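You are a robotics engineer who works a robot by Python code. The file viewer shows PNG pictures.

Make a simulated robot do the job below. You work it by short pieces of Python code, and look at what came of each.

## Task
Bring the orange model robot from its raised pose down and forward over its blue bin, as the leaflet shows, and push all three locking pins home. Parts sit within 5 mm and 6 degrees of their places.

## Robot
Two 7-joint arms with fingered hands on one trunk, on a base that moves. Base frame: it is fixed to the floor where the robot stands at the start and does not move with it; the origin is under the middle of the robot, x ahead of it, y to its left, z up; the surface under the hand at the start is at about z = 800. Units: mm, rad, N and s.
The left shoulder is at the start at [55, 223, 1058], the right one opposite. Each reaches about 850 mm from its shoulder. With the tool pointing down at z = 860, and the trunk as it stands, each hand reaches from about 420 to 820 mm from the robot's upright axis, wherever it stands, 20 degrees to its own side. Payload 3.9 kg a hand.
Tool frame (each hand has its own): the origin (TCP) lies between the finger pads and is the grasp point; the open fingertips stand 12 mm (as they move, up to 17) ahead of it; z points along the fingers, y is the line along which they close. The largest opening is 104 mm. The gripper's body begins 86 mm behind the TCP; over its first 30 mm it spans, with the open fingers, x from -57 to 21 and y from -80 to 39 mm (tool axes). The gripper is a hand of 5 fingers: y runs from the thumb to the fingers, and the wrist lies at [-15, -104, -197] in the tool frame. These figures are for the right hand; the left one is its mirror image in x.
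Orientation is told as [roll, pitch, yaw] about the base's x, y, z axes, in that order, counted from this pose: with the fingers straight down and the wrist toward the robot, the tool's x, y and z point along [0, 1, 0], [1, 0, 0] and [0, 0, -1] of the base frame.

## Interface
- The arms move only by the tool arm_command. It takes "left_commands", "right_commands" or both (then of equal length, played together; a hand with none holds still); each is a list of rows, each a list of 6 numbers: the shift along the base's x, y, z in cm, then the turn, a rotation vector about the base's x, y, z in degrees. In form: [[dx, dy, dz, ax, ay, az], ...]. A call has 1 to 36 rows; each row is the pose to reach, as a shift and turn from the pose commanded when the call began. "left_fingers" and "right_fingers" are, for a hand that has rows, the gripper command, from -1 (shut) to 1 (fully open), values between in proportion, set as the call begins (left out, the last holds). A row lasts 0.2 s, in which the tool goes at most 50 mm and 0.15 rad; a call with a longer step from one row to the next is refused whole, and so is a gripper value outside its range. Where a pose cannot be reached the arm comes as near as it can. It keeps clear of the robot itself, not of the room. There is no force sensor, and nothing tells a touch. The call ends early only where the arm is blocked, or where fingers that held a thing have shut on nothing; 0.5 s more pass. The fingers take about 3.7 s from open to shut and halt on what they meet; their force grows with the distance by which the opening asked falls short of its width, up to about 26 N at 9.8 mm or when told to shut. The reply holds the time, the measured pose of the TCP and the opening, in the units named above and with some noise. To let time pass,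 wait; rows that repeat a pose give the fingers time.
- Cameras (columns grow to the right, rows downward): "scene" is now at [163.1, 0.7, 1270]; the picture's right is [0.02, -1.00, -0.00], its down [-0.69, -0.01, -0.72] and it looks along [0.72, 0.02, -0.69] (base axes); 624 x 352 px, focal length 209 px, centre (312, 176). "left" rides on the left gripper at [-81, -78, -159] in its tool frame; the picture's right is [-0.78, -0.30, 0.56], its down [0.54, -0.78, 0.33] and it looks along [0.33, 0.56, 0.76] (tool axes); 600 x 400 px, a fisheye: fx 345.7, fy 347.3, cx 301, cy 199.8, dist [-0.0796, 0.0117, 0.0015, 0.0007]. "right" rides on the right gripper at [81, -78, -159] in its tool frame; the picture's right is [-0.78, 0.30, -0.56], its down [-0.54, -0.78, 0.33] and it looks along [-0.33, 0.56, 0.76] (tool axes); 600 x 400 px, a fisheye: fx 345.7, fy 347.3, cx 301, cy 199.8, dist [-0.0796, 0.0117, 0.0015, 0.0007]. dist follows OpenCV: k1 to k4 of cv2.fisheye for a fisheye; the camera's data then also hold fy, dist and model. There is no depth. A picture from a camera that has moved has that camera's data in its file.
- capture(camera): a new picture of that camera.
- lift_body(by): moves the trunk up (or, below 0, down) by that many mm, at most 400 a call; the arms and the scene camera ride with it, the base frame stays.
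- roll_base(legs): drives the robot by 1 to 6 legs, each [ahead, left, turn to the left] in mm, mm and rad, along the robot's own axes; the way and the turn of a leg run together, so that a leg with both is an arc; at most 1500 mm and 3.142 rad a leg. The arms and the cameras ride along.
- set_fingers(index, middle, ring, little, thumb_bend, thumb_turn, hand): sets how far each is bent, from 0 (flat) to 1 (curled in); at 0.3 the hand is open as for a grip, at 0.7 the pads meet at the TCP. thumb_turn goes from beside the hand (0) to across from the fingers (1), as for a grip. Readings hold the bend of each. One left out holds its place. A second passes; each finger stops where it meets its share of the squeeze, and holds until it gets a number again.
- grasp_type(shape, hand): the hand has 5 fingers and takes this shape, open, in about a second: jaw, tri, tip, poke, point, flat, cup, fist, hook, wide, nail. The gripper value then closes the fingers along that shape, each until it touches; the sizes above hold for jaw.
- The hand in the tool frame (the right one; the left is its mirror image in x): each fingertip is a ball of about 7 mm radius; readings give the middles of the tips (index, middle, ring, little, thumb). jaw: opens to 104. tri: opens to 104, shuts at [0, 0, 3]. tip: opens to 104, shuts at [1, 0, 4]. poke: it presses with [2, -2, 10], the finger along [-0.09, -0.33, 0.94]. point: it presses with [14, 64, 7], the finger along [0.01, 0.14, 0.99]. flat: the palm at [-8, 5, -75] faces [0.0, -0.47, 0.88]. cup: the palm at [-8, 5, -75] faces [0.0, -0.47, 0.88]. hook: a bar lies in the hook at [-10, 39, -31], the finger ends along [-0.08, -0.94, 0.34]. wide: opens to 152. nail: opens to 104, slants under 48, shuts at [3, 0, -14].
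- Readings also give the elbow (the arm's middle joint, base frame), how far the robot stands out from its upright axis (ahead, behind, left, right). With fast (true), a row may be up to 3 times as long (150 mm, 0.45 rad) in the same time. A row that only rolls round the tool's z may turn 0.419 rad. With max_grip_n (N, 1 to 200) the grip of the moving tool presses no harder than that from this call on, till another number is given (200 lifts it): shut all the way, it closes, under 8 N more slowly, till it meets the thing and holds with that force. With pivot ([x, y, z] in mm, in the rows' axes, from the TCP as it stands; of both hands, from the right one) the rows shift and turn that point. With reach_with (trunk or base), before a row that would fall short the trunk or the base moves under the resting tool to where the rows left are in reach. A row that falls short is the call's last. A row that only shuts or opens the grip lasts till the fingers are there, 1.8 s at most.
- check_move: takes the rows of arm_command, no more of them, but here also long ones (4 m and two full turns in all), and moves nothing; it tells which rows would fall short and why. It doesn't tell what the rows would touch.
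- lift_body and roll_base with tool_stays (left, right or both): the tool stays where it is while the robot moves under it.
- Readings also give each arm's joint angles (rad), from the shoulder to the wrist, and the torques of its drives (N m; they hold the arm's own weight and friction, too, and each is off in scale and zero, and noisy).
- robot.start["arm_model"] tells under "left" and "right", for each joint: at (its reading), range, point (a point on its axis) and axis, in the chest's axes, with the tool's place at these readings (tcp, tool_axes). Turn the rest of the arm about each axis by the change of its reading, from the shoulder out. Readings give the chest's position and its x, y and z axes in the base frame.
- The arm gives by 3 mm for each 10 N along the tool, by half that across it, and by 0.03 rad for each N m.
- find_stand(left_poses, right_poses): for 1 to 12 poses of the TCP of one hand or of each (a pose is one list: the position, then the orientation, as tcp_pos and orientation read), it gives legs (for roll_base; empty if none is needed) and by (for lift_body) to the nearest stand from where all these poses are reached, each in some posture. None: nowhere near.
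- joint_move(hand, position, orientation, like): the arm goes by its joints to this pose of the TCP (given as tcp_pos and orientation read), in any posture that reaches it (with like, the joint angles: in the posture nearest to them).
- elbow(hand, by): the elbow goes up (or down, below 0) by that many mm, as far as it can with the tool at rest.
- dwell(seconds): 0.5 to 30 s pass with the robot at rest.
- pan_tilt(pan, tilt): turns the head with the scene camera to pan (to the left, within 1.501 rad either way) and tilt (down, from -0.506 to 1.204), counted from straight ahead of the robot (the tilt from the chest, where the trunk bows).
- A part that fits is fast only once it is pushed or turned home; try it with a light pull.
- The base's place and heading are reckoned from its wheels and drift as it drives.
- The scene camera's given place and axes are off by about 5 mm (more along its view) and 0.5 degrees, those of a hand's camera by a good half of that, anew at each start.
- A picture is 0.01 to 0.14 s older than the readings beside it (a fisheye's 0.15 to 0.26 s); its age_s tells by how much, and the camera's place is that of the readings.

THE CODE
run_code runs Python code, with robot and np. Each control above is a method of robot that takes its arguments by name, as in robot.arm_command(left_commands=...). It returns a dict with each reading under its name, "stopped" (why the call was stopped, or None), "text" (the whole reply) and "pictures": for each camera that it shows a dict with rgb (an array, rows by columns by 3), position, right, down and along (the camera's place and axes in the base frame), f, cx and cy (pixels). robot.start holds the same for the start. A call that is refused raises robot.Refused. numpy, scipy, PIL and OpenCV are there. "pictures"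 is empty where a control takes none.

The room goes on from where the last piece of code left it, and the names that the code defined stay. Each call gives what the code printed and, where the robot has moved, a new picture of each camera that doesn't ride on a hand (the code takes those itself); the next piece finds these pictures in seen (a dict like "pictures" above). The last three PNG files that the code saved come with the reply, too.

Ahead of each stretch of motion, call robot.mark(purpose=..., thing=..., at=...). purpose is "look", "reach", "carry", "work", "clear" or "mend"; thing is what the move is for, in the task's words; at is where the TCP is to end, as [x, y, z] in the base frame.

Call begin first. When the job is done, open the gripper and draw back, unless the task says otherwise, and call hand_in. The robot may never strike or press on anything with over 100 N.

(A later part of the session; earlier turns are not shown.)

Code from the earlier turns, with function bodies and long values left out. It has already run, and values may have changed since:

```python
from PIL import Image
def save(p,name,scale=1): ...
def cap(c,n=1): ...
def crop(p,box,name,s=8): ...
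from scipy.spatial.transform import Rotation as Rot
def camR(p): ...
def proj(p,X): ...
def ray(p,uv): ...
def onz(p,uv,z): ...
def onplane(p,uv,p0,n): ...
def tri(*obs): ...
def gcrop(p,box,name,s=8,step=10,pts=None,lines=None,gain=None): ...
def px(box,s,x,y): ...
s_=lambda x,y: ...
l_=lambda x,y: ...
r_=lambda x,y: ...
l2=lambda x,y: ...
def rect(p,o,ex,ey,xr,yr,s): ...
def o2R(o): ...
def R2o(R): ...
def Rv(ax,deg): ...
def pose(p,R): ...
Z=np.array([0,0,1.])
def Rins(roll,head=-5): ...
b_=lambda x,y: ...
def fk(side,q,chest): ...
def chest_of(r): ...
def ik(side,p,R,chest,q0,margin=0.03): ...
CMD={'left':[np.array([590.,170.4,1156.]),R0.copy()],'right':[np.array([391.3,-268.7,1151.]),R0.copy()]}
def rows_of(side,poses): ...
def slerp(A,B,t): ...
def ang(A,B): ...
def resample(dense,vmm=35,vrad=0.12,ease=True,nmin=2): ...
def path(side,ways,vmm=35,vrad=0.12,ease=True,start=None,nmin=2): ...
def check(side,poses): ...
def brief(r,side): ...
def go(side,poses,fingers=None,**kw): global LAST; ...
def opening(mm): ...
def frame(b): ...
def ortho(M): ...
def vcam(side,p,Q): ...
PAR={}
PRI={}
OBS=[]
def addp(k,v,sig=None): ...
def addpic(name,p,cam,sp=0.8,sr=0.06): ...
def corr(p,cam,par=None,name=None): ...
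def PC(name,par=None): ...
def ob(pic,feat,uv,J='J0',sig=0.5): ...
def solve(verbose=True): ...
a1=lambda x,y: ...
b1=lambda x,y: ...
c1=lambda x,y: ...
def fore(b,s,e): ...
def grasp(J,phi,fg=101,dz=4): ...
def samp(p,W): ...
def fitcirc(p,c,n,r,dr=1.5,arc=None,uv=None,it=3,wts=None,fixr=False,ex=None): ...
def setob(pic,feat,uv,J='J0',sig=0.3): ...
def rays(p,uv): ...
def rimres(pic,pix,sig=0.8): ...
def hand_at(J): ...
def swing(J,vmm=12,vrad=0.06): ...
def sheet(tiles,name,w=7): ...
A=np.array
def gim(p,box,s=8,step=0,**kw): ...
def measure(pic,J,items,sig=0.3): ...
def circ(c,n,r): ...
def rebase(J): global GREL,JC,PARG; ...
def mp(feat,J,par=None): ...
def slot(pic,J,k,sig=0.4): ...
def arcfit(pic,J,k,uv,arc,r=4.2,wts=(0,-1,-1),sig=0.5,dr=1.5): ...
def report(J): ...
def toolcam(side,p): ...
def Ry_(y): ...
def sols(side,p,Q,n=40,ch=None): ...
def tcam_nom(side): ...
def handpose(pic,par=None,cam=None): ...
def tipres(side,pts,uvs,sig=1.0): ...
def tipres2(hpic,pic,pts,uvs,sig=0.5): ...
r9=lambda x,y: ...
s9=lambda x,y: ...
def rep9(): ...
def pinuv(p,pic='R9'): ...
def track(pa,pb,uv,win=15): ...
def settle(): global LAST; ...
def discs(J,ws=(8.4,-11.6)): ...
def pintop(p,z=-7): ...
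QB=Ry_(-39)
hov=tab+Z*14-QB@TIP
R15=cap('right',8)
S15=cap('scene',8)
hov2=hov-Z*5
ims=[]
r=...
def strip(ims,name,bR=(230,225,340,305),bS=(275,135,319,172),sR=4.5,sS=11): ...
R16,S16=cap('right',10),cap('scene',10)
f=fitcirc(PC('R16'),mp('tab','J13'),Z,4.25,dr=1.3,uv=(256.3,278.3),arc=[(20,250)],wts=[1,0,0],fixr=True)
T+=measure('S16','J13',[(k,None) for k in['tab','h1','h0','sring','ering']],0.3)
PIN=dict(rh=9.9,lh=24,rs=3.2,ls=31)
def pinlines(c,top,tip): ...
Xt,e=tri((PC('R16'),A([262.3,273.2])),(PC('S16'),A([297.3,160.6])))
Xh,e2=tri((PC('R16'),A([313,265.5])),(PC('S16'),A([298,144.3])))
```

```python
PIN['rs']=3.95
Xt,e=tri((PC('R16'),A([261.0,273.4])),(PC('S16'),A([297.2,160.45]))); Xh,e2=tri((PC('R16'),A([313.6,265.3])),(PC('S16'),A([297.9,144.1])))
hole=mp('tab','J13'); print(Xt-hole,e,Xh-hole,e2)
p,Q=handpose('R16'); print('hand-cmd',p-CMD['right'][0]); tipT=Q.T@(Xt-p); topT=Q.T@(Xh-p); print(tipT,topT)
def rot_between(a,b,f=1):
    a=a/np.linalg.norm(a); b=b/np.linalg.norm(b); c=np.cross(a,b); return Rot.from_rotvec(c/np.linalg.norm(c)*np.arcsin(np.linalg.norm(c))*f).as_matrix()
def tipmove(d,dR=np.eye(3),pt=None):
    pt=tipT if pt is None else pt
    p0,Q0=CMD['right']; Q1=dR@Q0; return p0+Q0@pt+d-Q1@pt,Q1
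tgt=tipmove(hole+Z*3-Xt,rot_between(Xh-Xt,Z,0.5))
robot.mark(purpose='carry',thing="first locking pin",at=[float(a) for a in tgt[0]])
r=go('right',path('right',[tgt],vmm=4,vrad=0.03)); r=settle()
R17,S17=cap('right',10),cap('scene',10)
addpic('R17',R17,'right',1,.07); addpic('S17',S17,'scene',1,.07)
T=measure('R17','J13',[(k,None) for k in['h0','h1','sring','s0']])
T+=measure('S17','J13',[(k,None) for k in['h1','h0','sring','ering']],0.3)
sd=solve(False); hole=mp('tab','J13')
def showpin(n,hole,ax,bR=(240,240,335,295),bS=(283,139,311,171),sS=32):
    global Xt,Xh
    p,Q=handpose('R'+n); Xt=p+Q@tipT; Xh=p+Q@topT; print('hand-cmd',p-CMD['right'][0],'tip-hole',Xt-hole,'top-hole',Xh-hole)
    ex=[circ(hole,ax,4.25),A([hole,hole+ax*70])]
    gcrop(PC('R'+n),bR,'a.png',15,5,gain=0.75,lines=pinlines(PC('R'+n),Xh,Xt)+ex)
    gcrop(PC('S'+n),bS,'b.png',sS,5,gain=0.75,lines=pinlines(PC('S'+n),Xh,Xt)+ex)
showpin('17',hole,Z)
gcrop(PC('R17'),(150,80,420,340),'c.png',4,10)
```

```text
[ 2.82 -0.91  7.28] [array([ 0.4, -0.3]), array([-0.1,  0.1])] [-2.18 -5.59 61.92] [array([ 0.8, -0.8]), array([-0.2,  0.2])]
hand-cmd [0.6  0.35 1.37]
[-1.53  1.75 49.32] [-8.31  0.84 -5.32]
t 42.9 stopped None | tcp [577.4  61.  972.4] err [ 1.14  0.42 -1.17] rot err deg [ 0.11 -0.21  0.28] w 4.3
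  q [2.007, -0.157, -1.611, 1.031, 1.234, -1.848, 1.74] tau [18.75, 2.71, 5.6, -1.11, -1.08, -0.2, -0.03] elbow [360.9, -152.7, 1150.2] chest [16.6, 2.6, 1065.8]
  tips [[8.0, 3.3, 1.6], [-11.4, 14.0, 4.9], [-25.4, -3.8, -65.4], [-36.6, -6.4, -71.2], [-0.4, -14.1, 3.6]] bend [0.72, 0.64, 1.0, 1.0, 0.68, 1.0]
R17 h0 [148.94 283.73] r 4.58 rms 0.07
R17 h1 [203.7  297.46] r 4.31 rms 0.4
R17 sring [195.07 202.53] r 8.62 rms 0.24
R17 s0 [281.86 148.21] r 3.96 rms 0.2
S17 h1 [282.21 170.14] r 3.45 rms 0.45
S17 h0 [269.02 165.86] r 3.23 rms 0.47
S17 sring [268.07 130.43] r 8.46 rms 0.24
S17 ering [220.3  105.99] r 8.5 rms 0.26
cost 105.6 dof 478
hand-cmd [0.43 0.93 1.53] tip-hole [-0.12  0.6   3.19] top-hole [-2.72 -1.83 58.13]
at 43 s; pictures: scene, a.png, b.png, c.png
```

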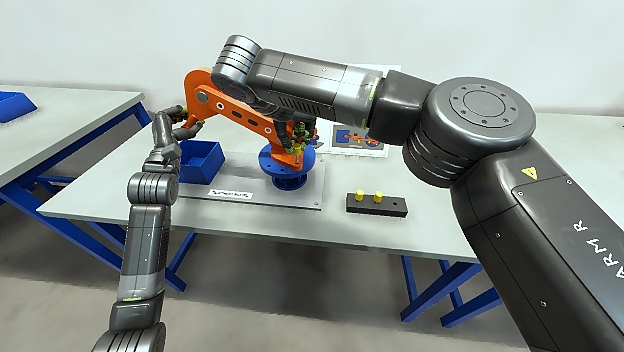

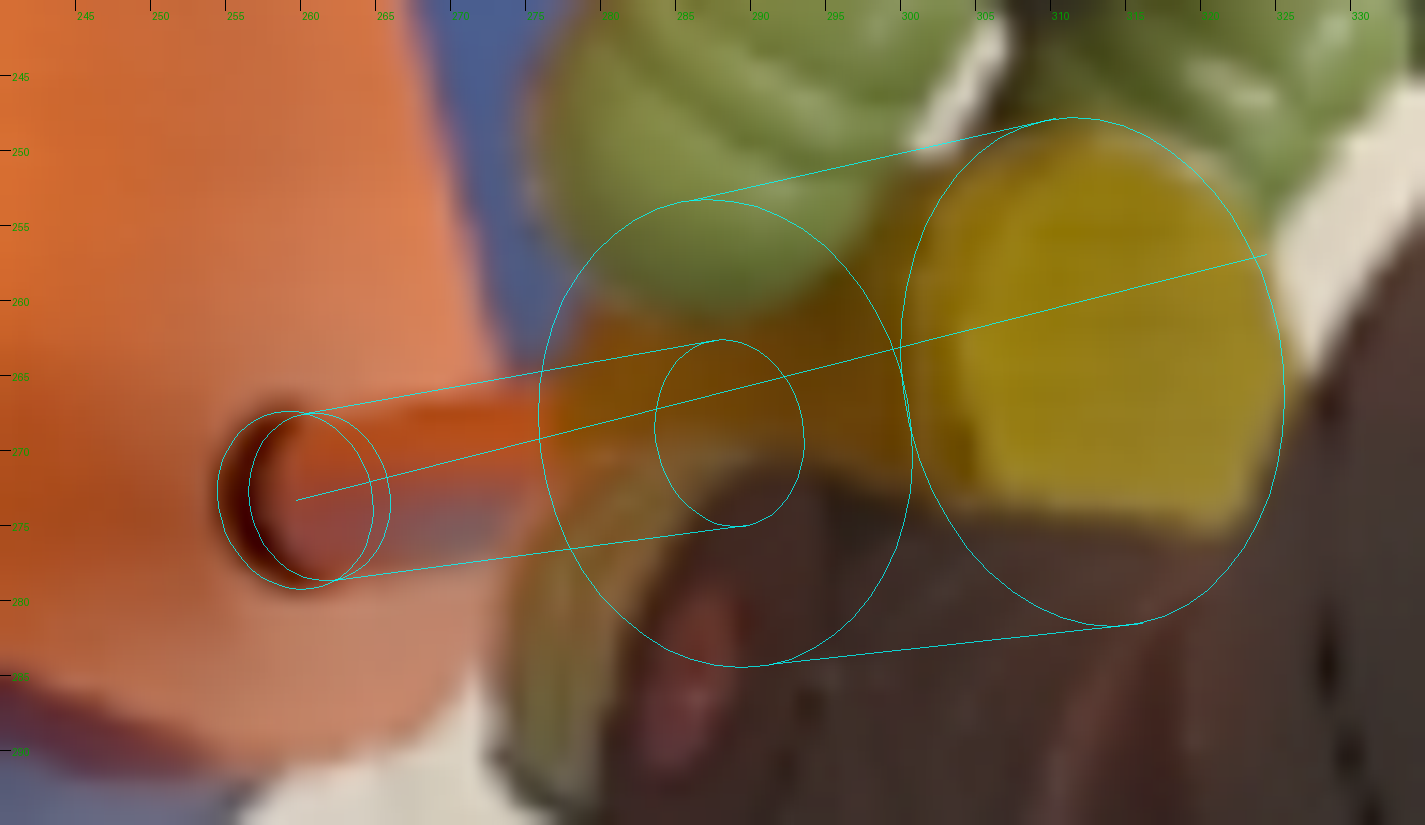

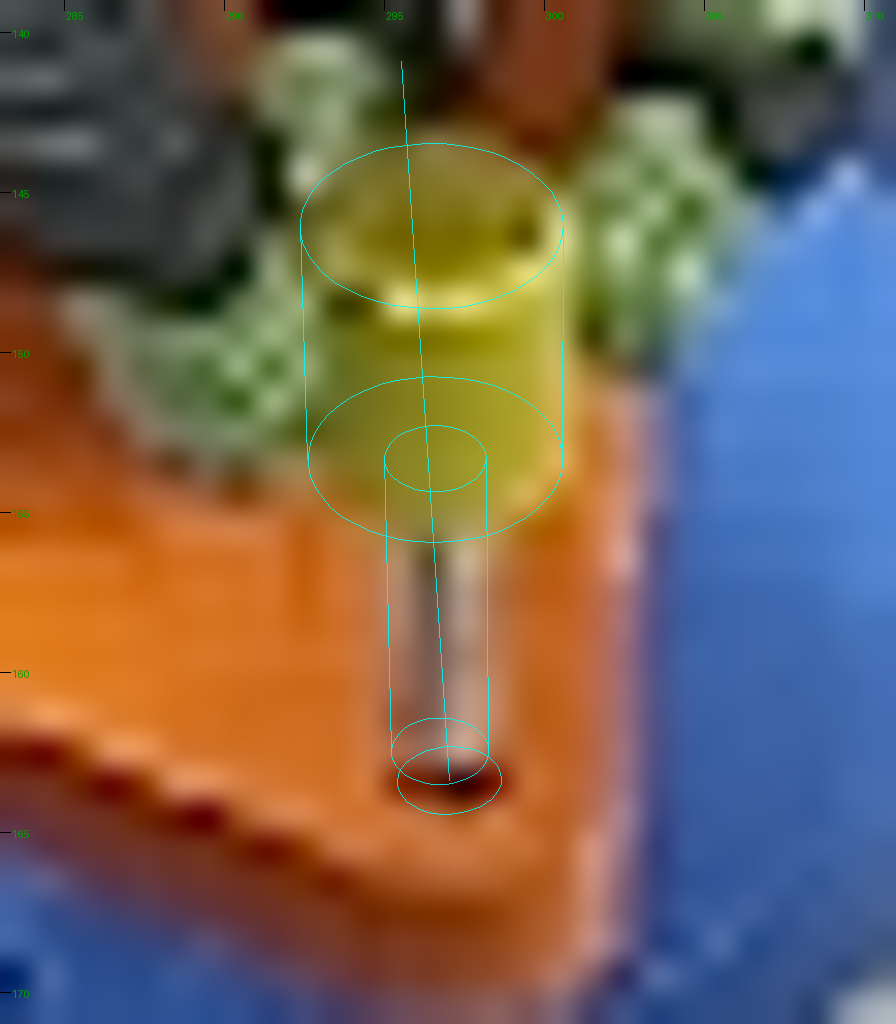

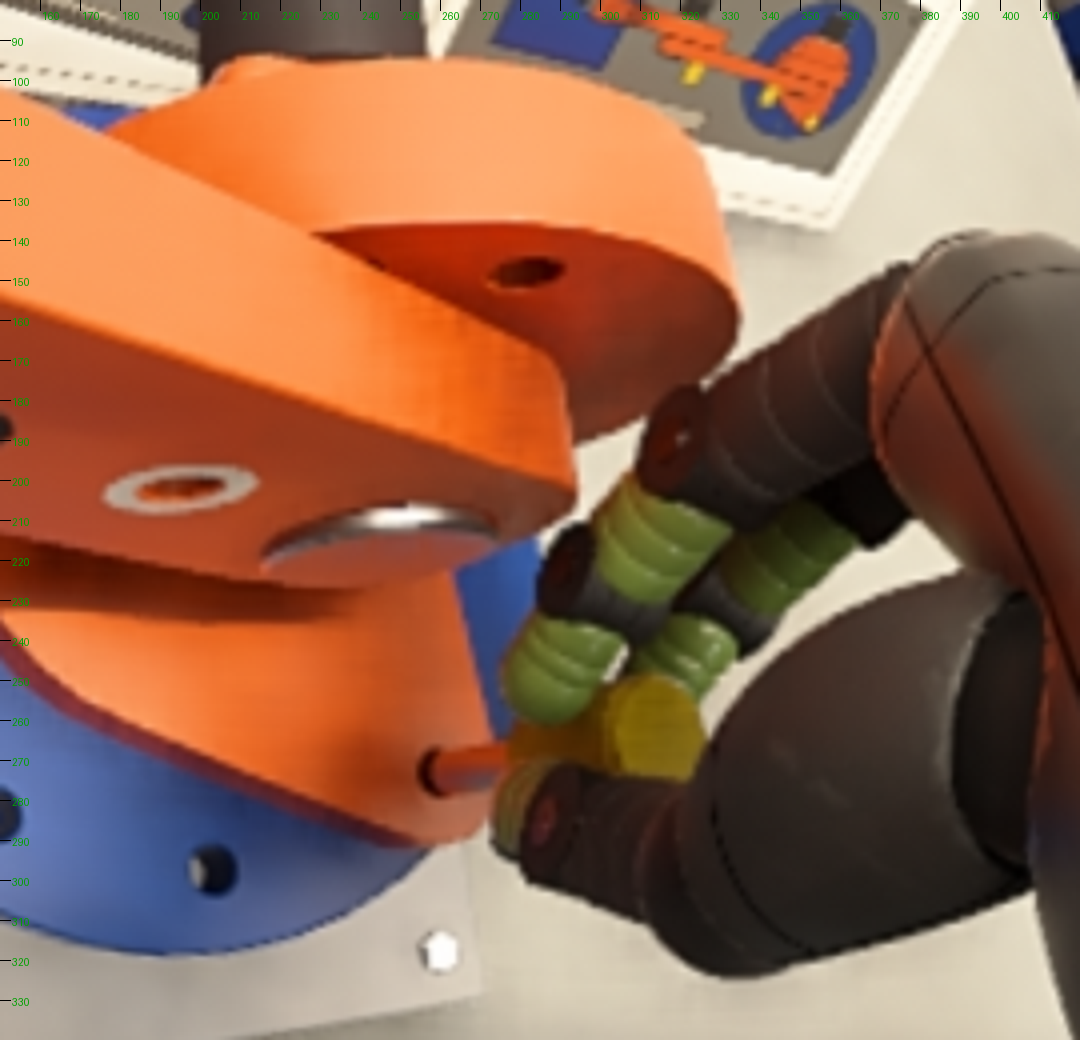

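```python
gripT=topT+(tipT-topT)*9/55
w1=tipmove(A([0.4,-0.3,-5.5]))
w2=tipmove(A([1.9,0.8,-14]),slerp(CMD['right'][1],QB,0.5)@CMD['right'][1].T,gripT)
robot.mark(purpose='work',thing="first locking pin",at=[float(a) for a in w2[0]-Z*20])
r=go('right',path('right',[w1,w2],vmm=2.5,vrad=0.03)); r=settle()
def look(n,J,kR,kS):
    a,b=cap('right',8),cap('scene',8)
    addpic('R'+n,a,'right',1,.07); addpic('S'+n,b,'scene',1,.07)
    T=measure('R'+n,J,[(k,None) for k in kR])+measure('S'+n,J,[(k,None) for k in kS],0.3)
    solve(False); return T
T=look('18','J13',['h0','h1','sring'],['h1','h0','sring','ering'])
showpin('18',hole,Z)
gcrop(PC('R18'),(150,80,420,340),'c.png',4,10)
```

```text
t 45.5 stopped None | tcp [578.4  61.8 960.3] err [0.32 0.49 0.5 ] rot err deg [-0.38 -0.01  0.22] w 4.2
  q [2.009, -0.14, -1.642, 1.077, 1.25, -1.812, 1.791] tau [19.02, 1.94, 6.09, -1.21, -0.93, -0.28, -0.05] elbow [365.4, -157.8, 1141.2] chest [18.5, 2.1, 1061.7]
  tips [[8.0, 3.3, 1.6], [-11.4, 14.0, 4.9], [-25.4, -3.8, -65.4], [-36.6, -6.4, -71.2], [-0.4, -14.1, 3.6]] bend [0.72, 0.63, 1.0, 1.0, 0.68, 1.0]
R18 h0 [155.59 285.12] r 4.51 rms 0.11
R18 h1 [213.27 299.42] r 4.3 rms 0.35
R18 sring [205.41 194.52] r 8.5 rms 0.15
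S18 h1 [281.6  168.56] r 4.01 rms 0.3
S18 h0 [268.59 164.48] r 3.84 rms 0.44
S18 sring [267.49 128.39] r 8.43 rms 0.2
S18 ering [219.1  103.71] r 8.5 rms 0.22
cost 107.0 dof 492
hand-cmd [-0.24  0.74  1.74] tip-hole [  1.94   1.93 -10.47] top-hole [-1.67 -1.38 44.38]
at 46 s; pictures: scene, a.png, b.png, c.png
```

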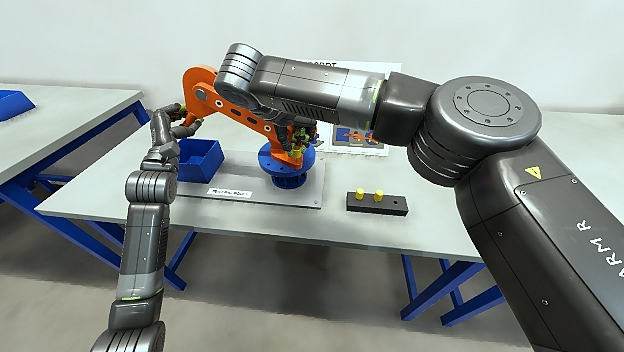

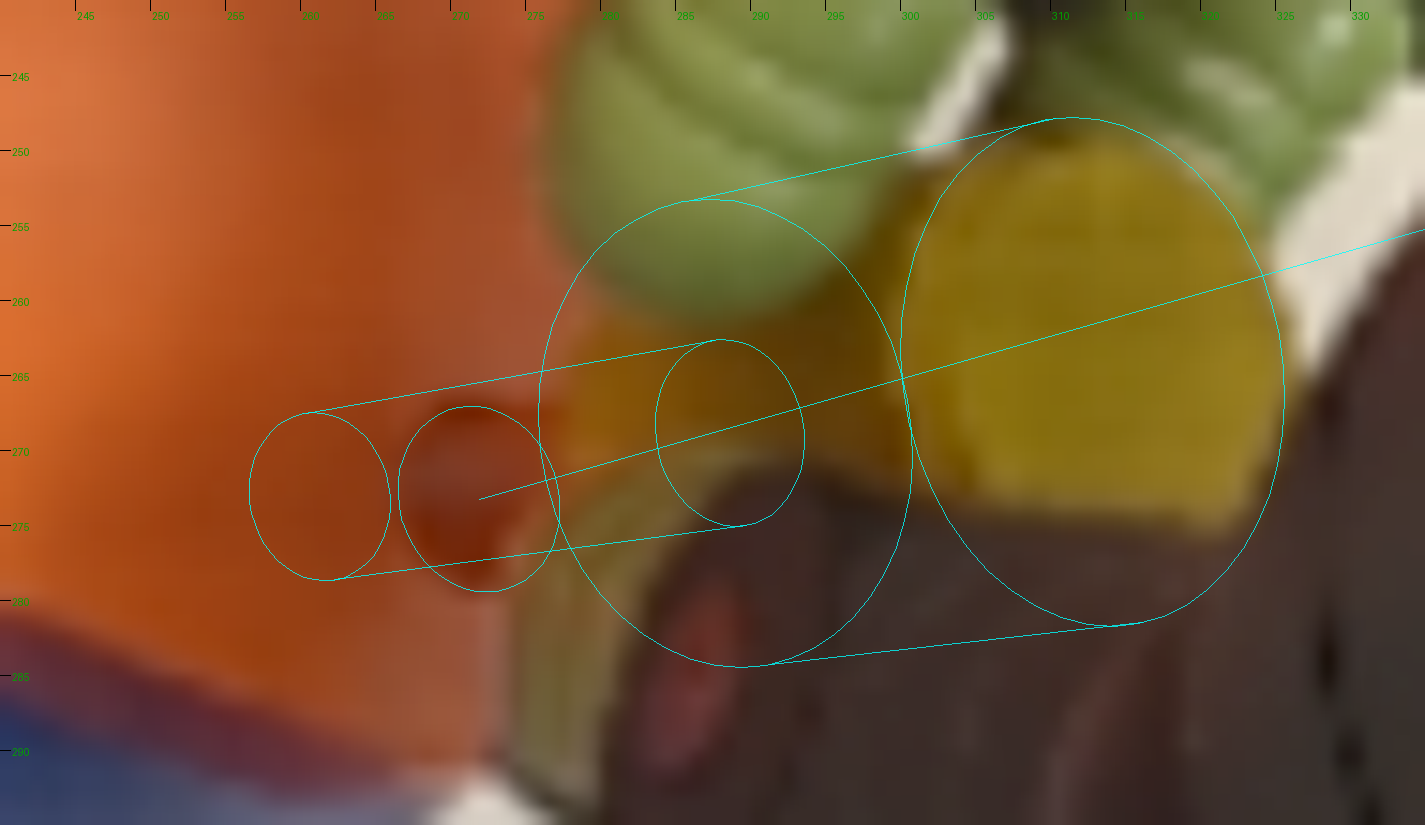

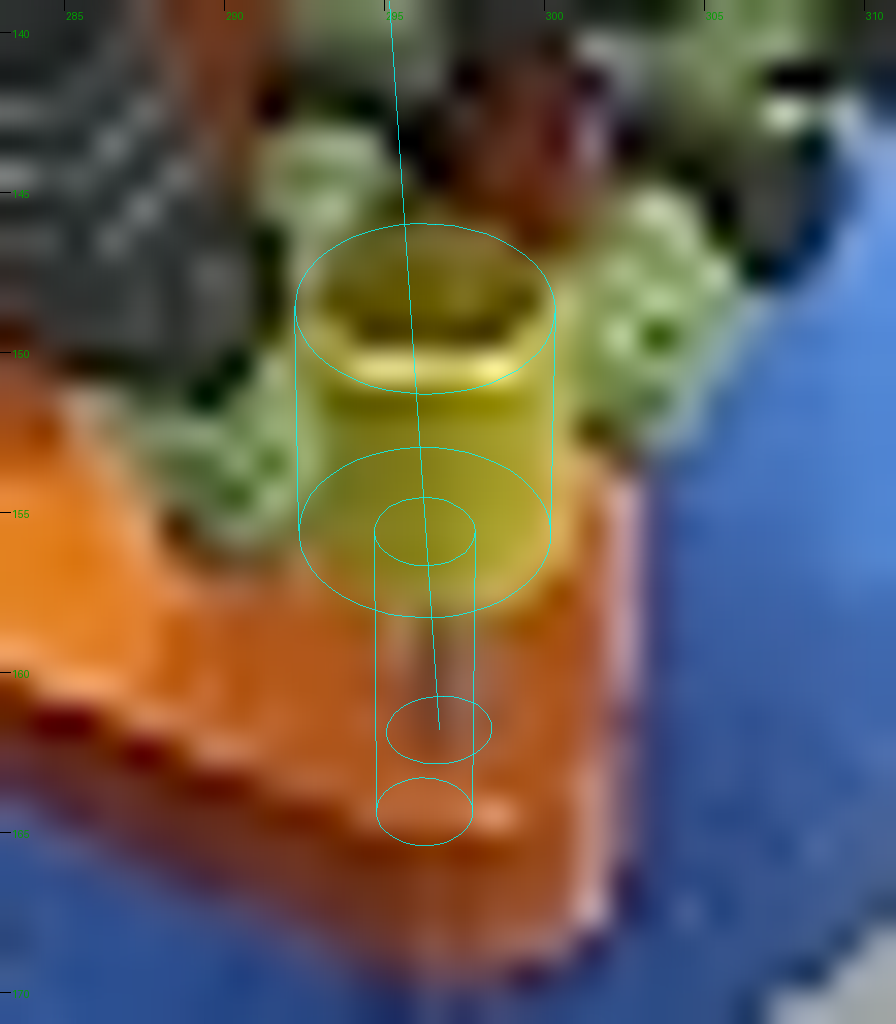

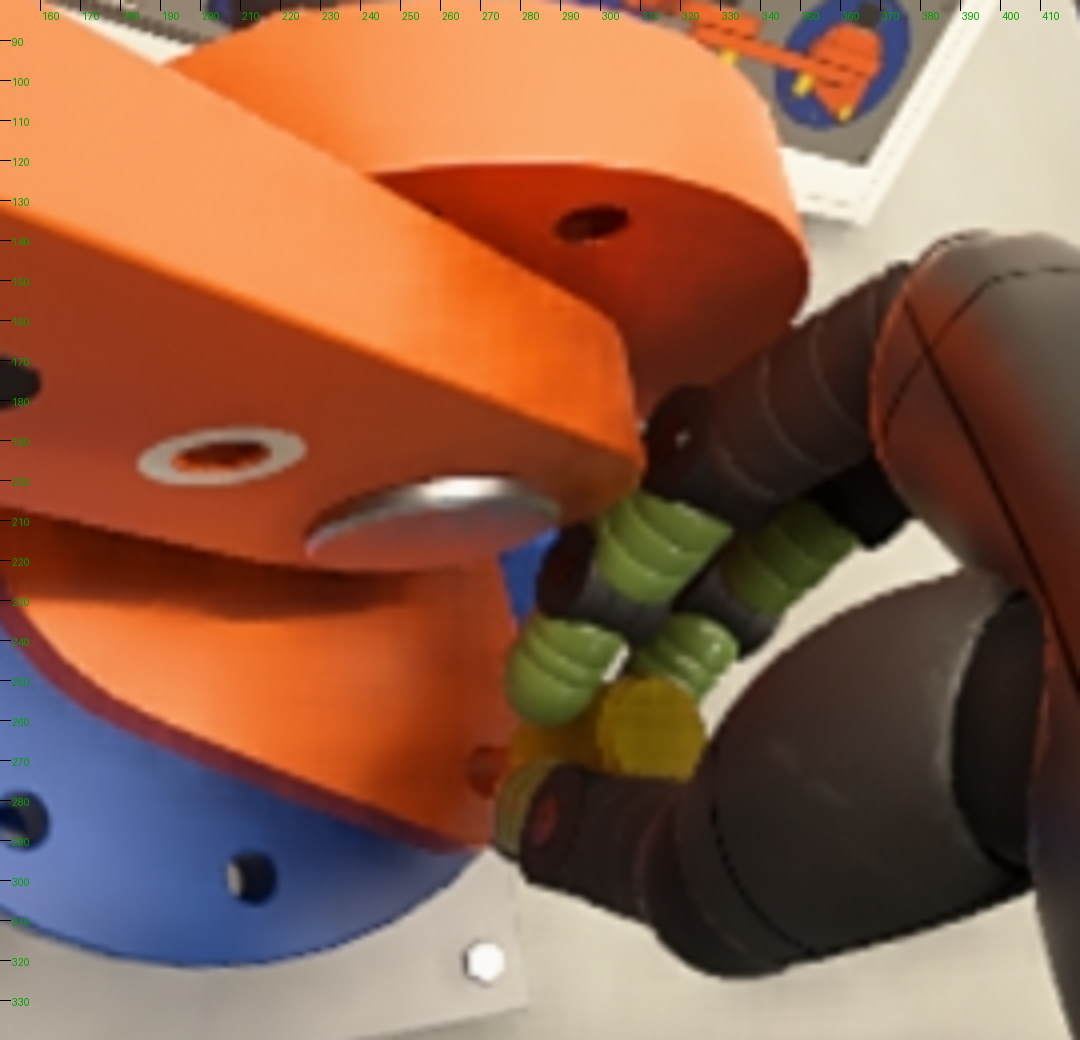

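```python
w3=tipmove(A([0.9,0.4,-22.5]),QB@CMD['right'][1].T,gripT)
robot.mark(purpose='work',thing="first locking pin",at=[float(a) for a in w3[0]])
r=go('right',path('right',[w3],vmm=3,vrad=0.03)); r=settle(); brief(r,'right')
T=look('19','J13',['h0','h1','sring'],['h1','h0','sring','ering'])
showpin('19',hole,Z)
gcrop(PC('R19'),(150,80,420,340),'c.png',4,10)
```

```text
t 48.2 stopped None | tcp [579.4  61.3 938.3] err [ 0.5  -0.34  0.78] rot err deg [-0.11  0.23  0.27] w 3.8
  q [1.97, -0.115, -1.651, 1.136, 1.215, -1.78, 1.85] tau [17.56, 2.37, 5.6, -1.26, -0.7, -0.4, -0.13] elbow [369.8, -165.8, 1131.9] chest [18.2, 1.9, 1061.9]
  tips [[8.0, 3.3, 1.6], [-11.4, 14.0, 4.9], [-25.4, -3.8, -65.4], [-36.6, -6.4, -71.2], [-0.4, -14.1, 3.6]] bend [0.72, 0.63, 1.0, 1.0, 0.68, 1.0]
t 48.7 stopped None | tcp [579.4  61.  938.4] err [ 0.5  -0.64  0.88] rot err deg [-0.03  0.32  0.15] w 3.8
  q [1.97, -0.115, -1.651, 1.136, 1.216, -1.78, 1.848] tau [17.64, 1.99, 5.08, -1.44, -0.66, -0.64, -0.13] elbow [369.8, -165.8, 1131.9] chest [18.0, 1.9, 1061.8]
  tips [[8.0, 3.3, 1.6], [-11.4, 14.0, 4.9], [-25.4, -3.8, -65.4], [-36.6, -6.4, -71.2], [-0.4, -14.1, 3.6]] bend [0.72, 0.63, 1.0, 1.0, 0.68, 1.0]
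R19 h0 [163.9  284.94] r 4.53 rms 0.08
R19 h1 [227.32 299.76] r 4.3 rms 0.38
R19 sring [220.96 176.02] r 8.53 rms 0.12
S19 h1 [281.62 168.54] r 3.92 rms 0.43
S19 h0 [268.61 164.46] r 3.82 rms 0.44
S19 sring [267.37 127.83] r 11.05 rms 1.32
S19 ering [219.07 103.83] r 8.29 rms 0.28
cost 112.6 dof 506
hand-cmd [-0.03  0.31  2.37] tip-hole [  3.97   2.95 -32.19] top-hole [-0.74 -1.62 22.48]
at 49 s; pictures: scene, a.png, b.png, c.png
```

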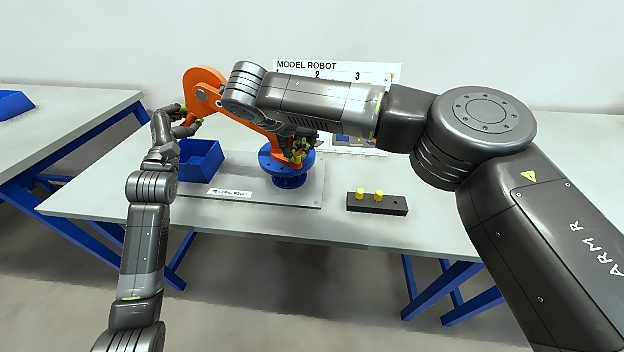

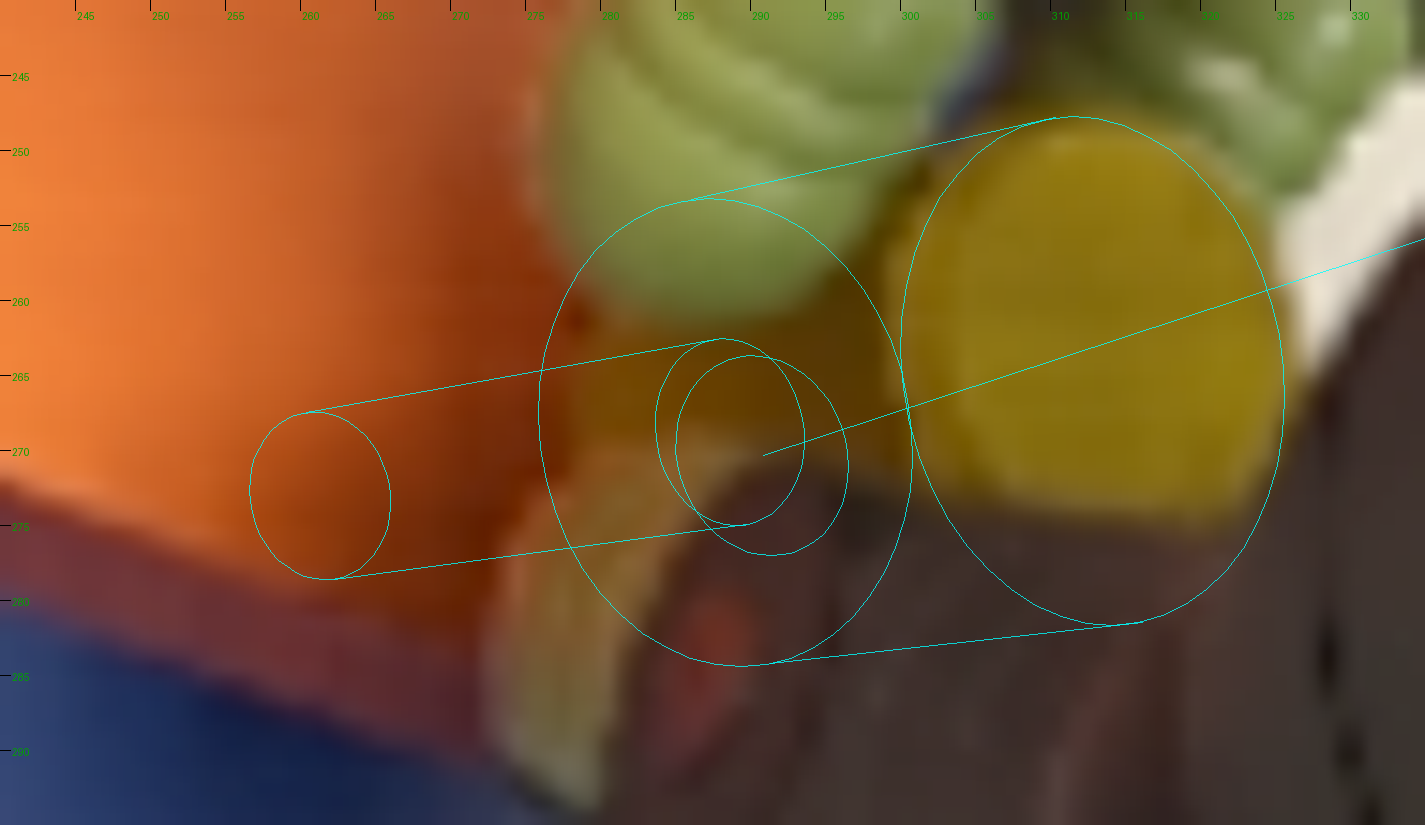

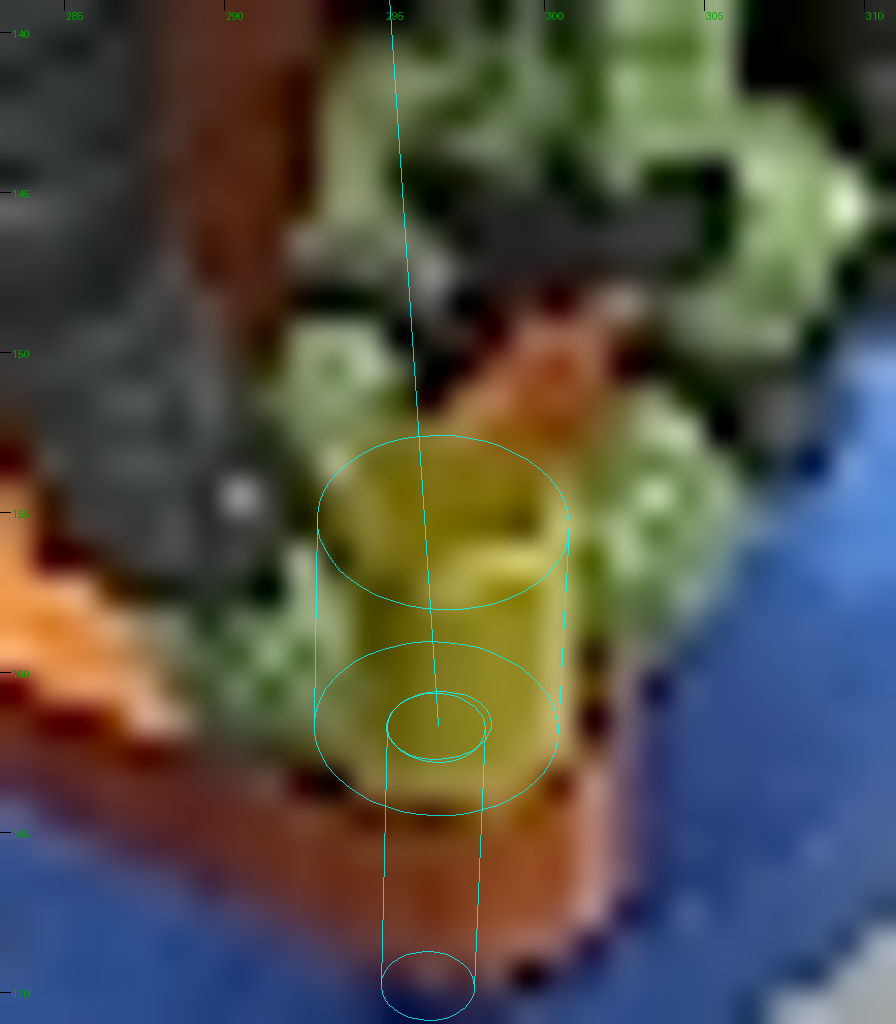

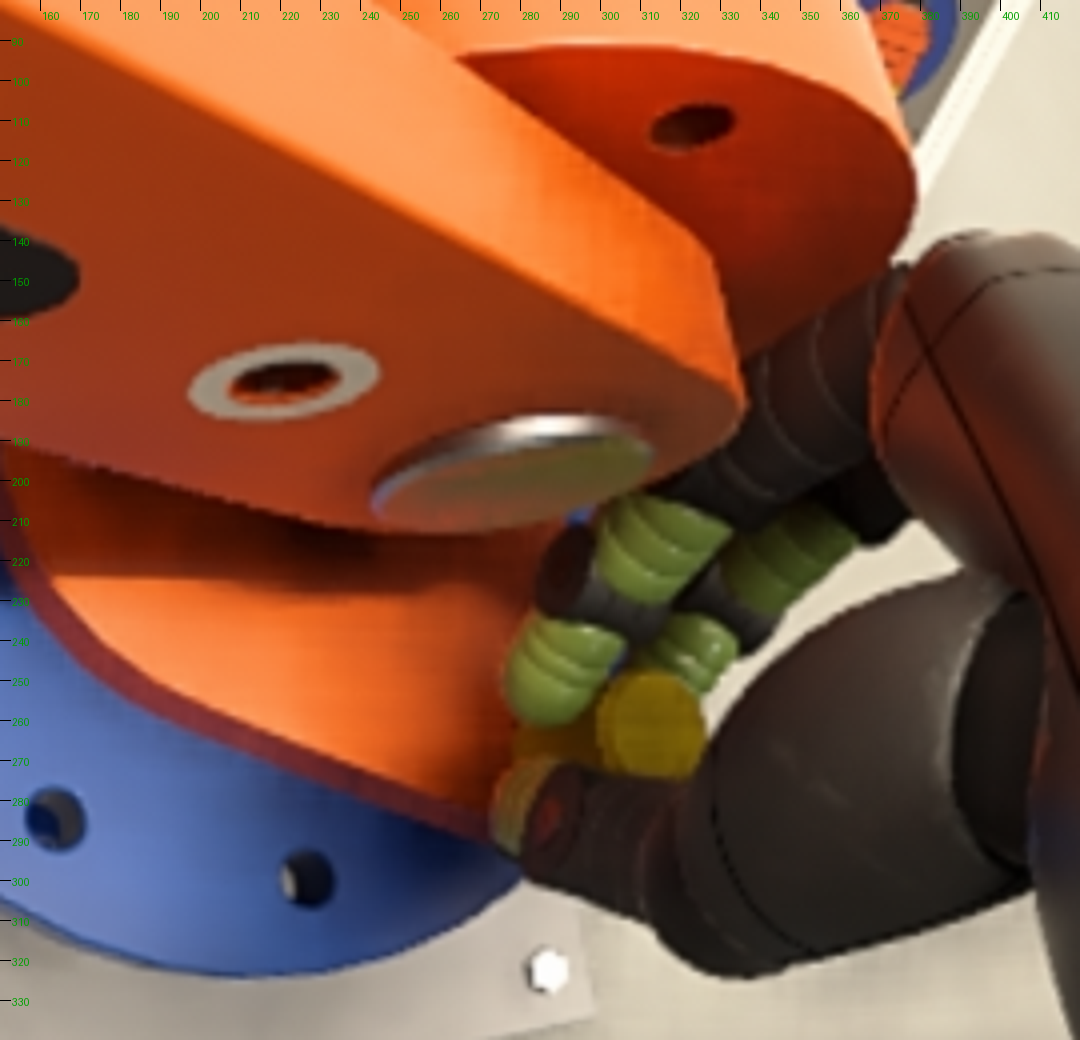

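```python
OBS[:]=[o for o in OBS if not(o[0]=='S19' and o[1]=='sring')]
def headh(pic,hole,ax,arc=None,h0=24):
    c=PC(pic); f=fitcirc(c,hole+ax*h0,ax,9.8,dr=1.3,arc=arc,it=4,fixr=True)
    hs=np.arange(10,60,0.05); d=np.linalg.norm(proj(c,hole+hs[:,None]*ax)-f['uv'],axis=1)
    print(pic,'head top at',round(hs[d.argmin()],2),'off px',round(d.min(),2),f['uv'],round(f['rms'],2)); return f
f=headh('R19',hole,Z,[(-120,130)])
w4=tipmove(A([0,0,-3.]))
robot.mark(purpose='work',thing="first locking pin",at=[float(a) for a in w4[0]])
r=go('right',path('right',[w4],vmm=1.5),max_grip_n=12); r=settle(); brief(r,'right')
T=look('20','J13',['h0','h1','sring'],['h1','h0','ering'])
showpin('20',hole,Z); f2=headh('R20',hole,Z,[(-120,130)])
gcrop(PC('R20'),(240,240,335,295),'a.png',15,5,gain=0.75,lines=[f2['line'],circ(hole,Z,9.9)])
```

```text
R19 head top at 23.85 off px 0.12 [313.37 263.45] 0.5
t 49.7 stopped None | tcp [578.8  61.  939.2] err [-0.1  -0.64  4.68] rot err deg [-0.11  0.23  0.15] w 3.4
  q [1.967, -0.117, -1.653, 1.133, 1.213, -1.778, 1.85] tau [15.43, 2.02, 3.89, -1.4, -0.51, -0.44, -0.09] elbow [372.8, -166.6, 1131.8] chest [17.3, 2.3, 1062.5]
  tips [[7.3, 3.9, 2.2], [-11.7, 14.7, 4.6], [-25.4, -3.8, -65.4], [-36.6, -6.4, -71.2], [0.2, -13.0, 1.0]] bend [0.71, 0.63, 1.0, 1.0, 0.66, 1.0]
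t 50.2 stopped None | tcp [578.8  61.1 939. ] err [-0.1  -0.54  4.48] rot err deg [-0.11  0.23  0.15] w 3.9
  q [1.967, -0.117, -1.653, 1.133, 1.213, -1.778, 1.85] tau [15.72, 2.04, 4.13, -1.4, -0.33, -0.51, -0.13] elbow [370.6, -163.3, 1128.8] chest [17.1, 2.3, 1062.5]
  tips [[7.3, 3.9, 2.2], [-11.7, 14.7, 4.6], [-25.4, -3.8, -65.4], [-36.6, -6.4, -71.2], [0.2, -13.0, 1.0]] bend [0.71, 0.63, 1.0, 1.0, 0.66, 1.0]
R20 h0 [165.27 284.65] r 4.53 rms 0.1
R20 h1 [228.97 299.63] r 4.3 rms 0.49
R20 sring [223.99 174.57] r 8.85 rms 0.13
S20 h1 [281.63 168.58] r 3.85 rms 0.46
S20 h0 [268.65 164.46] r 3.7 rms 0.46
S20 ering [219.29 103.94] r 8.41 rms 0.26
cost 113.3 dof 516
hand-cmd [-0.25  1.19  4.67] tip-hole [  3.85   3.76 -32.89] top-hole [-0.97 -0.73 21.78]
R20 head top at 24.85 off px 0.15 [316.22 262.27] 0.51
at 50 s; pictures: scene, b.png, a.png
```

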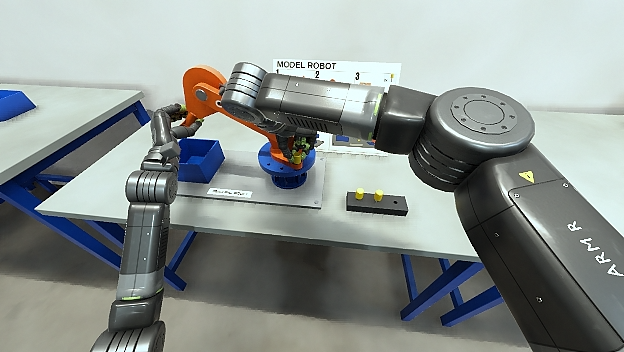

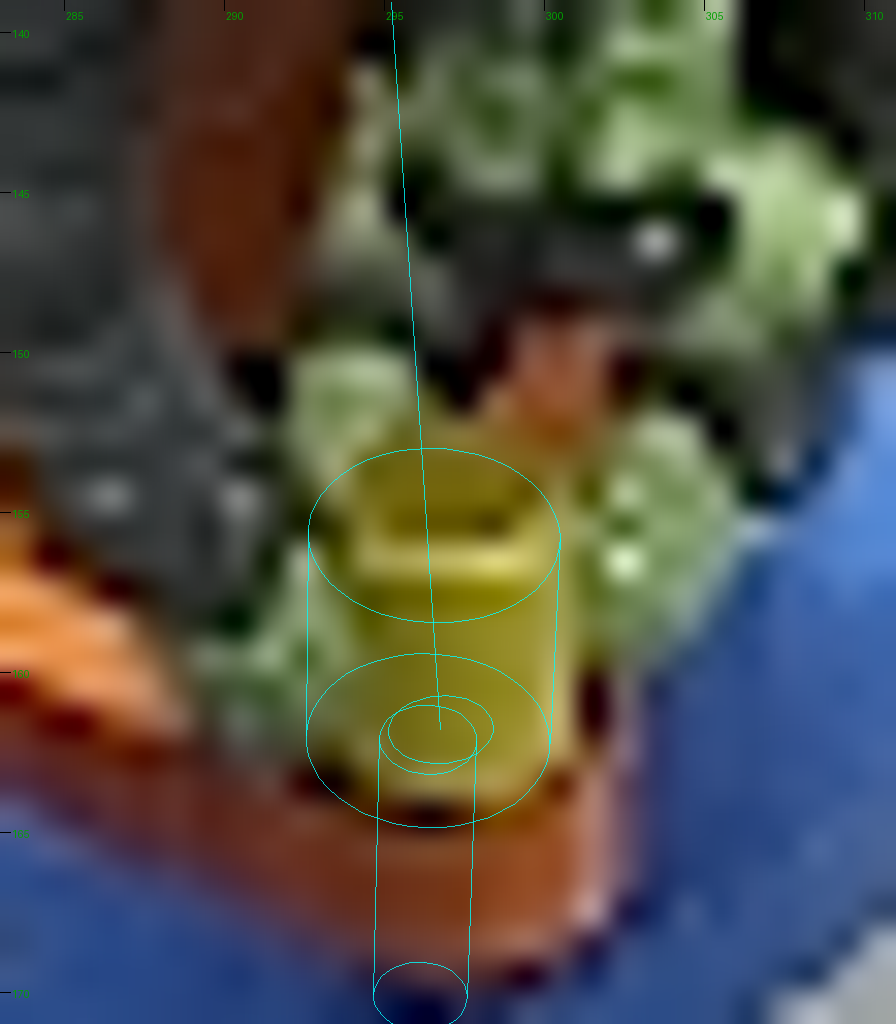

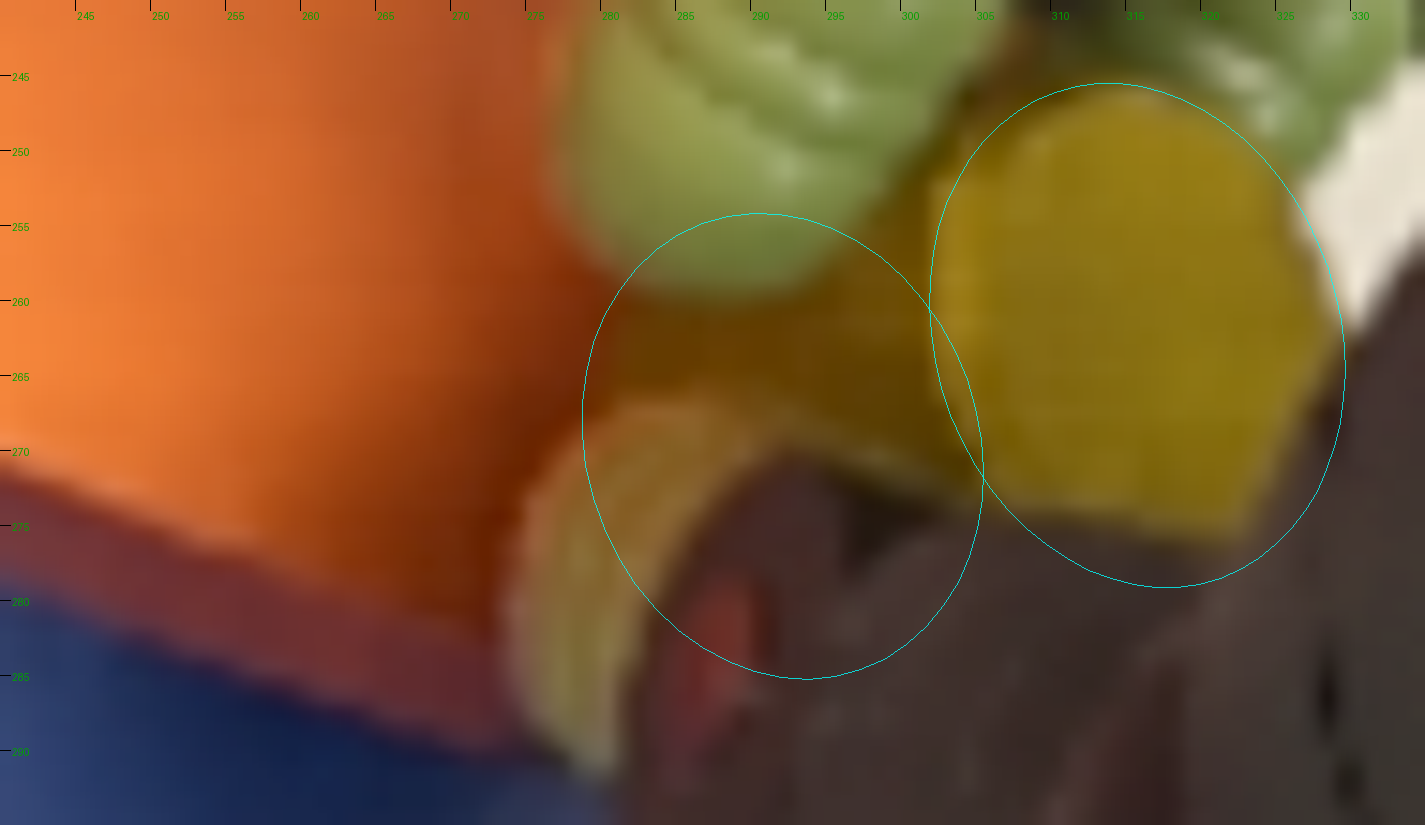

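```python
def force(r,side,ref):
    a,b,pts,axs=fk(side,r[side+'_joint angles'],chest_of(r)); J=np.cross(axs,a-pts)
    wt=1/A([.4,.3,.3,.15,.08,.08,.04]); return np.linalg.lstsq(J*wt[:,None]/1000,(A(r[side+'_joint torques'])-ref)*wt,rcond=None)[0]
ref=A([18.9,2.6,5.8,-1.25,-1.03,-0.27,-0.06]); print('F',force(r,'right',ref))
w5=tipmove(A([0,0,-3.5]))
robot.mark(purpose='work',thing="first locking pin",at=[float(a) for a in w5[0]])
r=go('right',path('right',[w5],vmm=1.5)); r=settle(); brief(r,'right'); print('F',force(r,'right',ref))
T=look('21','J13',['h0','h1','sring'],['h1','h0','ering'])
showpin('21',hole,Z); f2=headh('R21',hole,Z,[(-120,130)])
gcrop(PC('R21'),(240,240,335,295),'a.png',15,5,gain=0.75,lines=[f2['line'],circ(hole,Z,9.9)])
gcrop(PC('R10'),(180,175,325,290),'c.png',9,5,lines=[circ(PAR['p_pin%d'%i]-Z*h,Z,9.9) for i in(2,3) for h in(0,23)])
```

```text
F [-0.3  -1.34 -6.22]
t 51.3 stopped None | tcp [578.2  61.4 936.3] err [-0.7  -0.24  5.28] rot err deg [-0.1   0.15  0.27] w 3.3
  q [1.963, -0.115, -1.653, 1.136, 1.21, -1.777, 1.854] tau [12.94, 3.04, 2.76, -0.9, -0.03, -0.72, -0.17] elbow [368.8, -166.7, 1131.9] chest [16.9, 2.5, 1062.5]
  tips [[7.3, 3.9, 2.2], [-11.7, 14.7, 4.6], [-25.4, -3.8, -65.4], [-36.6, -6.4, -71.2], [0.1, -12.2, 2.4]] bend [0.71, 0.63, 1.0, 1.0, 0.66, 1.0]
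t 51.8 stopped None | tcp [580.7  61.4 935.3] err [ 1.8  -0.24  4.28] rot err deg [-0.1   0.15  0.15] w 4.2
  q [1.963, -0.113, -1.655, 1.136, 1.208, -1.777, 1.854] tau [14.06, 1.7, 3.87, -0.57, 0.61, -0.82, -0.17] elbow [372.4, -165.4, 1127.6] chest [17.4, 2.3, 1062.4]
  tips [[7.6, 2.1, 2.0], [-12.0, 12.7, 5.5], [-25.4, -3.8, -65.4], [-36.6, -6.4, -71.2], [-0.8, -15.2, 4.2]] bend [0.72, 0.65, 1.0, 1.0, 0.69, 1.0]
F [-3.4  -1.81 -8.91]
R21 h0 [165.86 284.19] r 4.48 rms 0.08
R21 h1 [229.6  299.25] r 4.27 rms 0.18
R21 sring [225.03 172.33] r 8.38 rms 0.11
S21 h1 [281.62 168.57] r 3.81 rms 0.42
S21 h0 [268.61 164.44] r 3.87 rms 0.44
S21 ering [219.08 103.84] r 8.42 rms 0.45
cost 118.0 dof 528
hand-cmd [-0.3   0.97  6.33] tip-hole [  3.93   3.6  -34.73] top-hole [-1.04 -0.95 19.92]
R21 head top at 23.85 off px 0.55 [316.59 261.18] 0.48
at 52 s; pictures: scene, b.png, a.png, c.png
```

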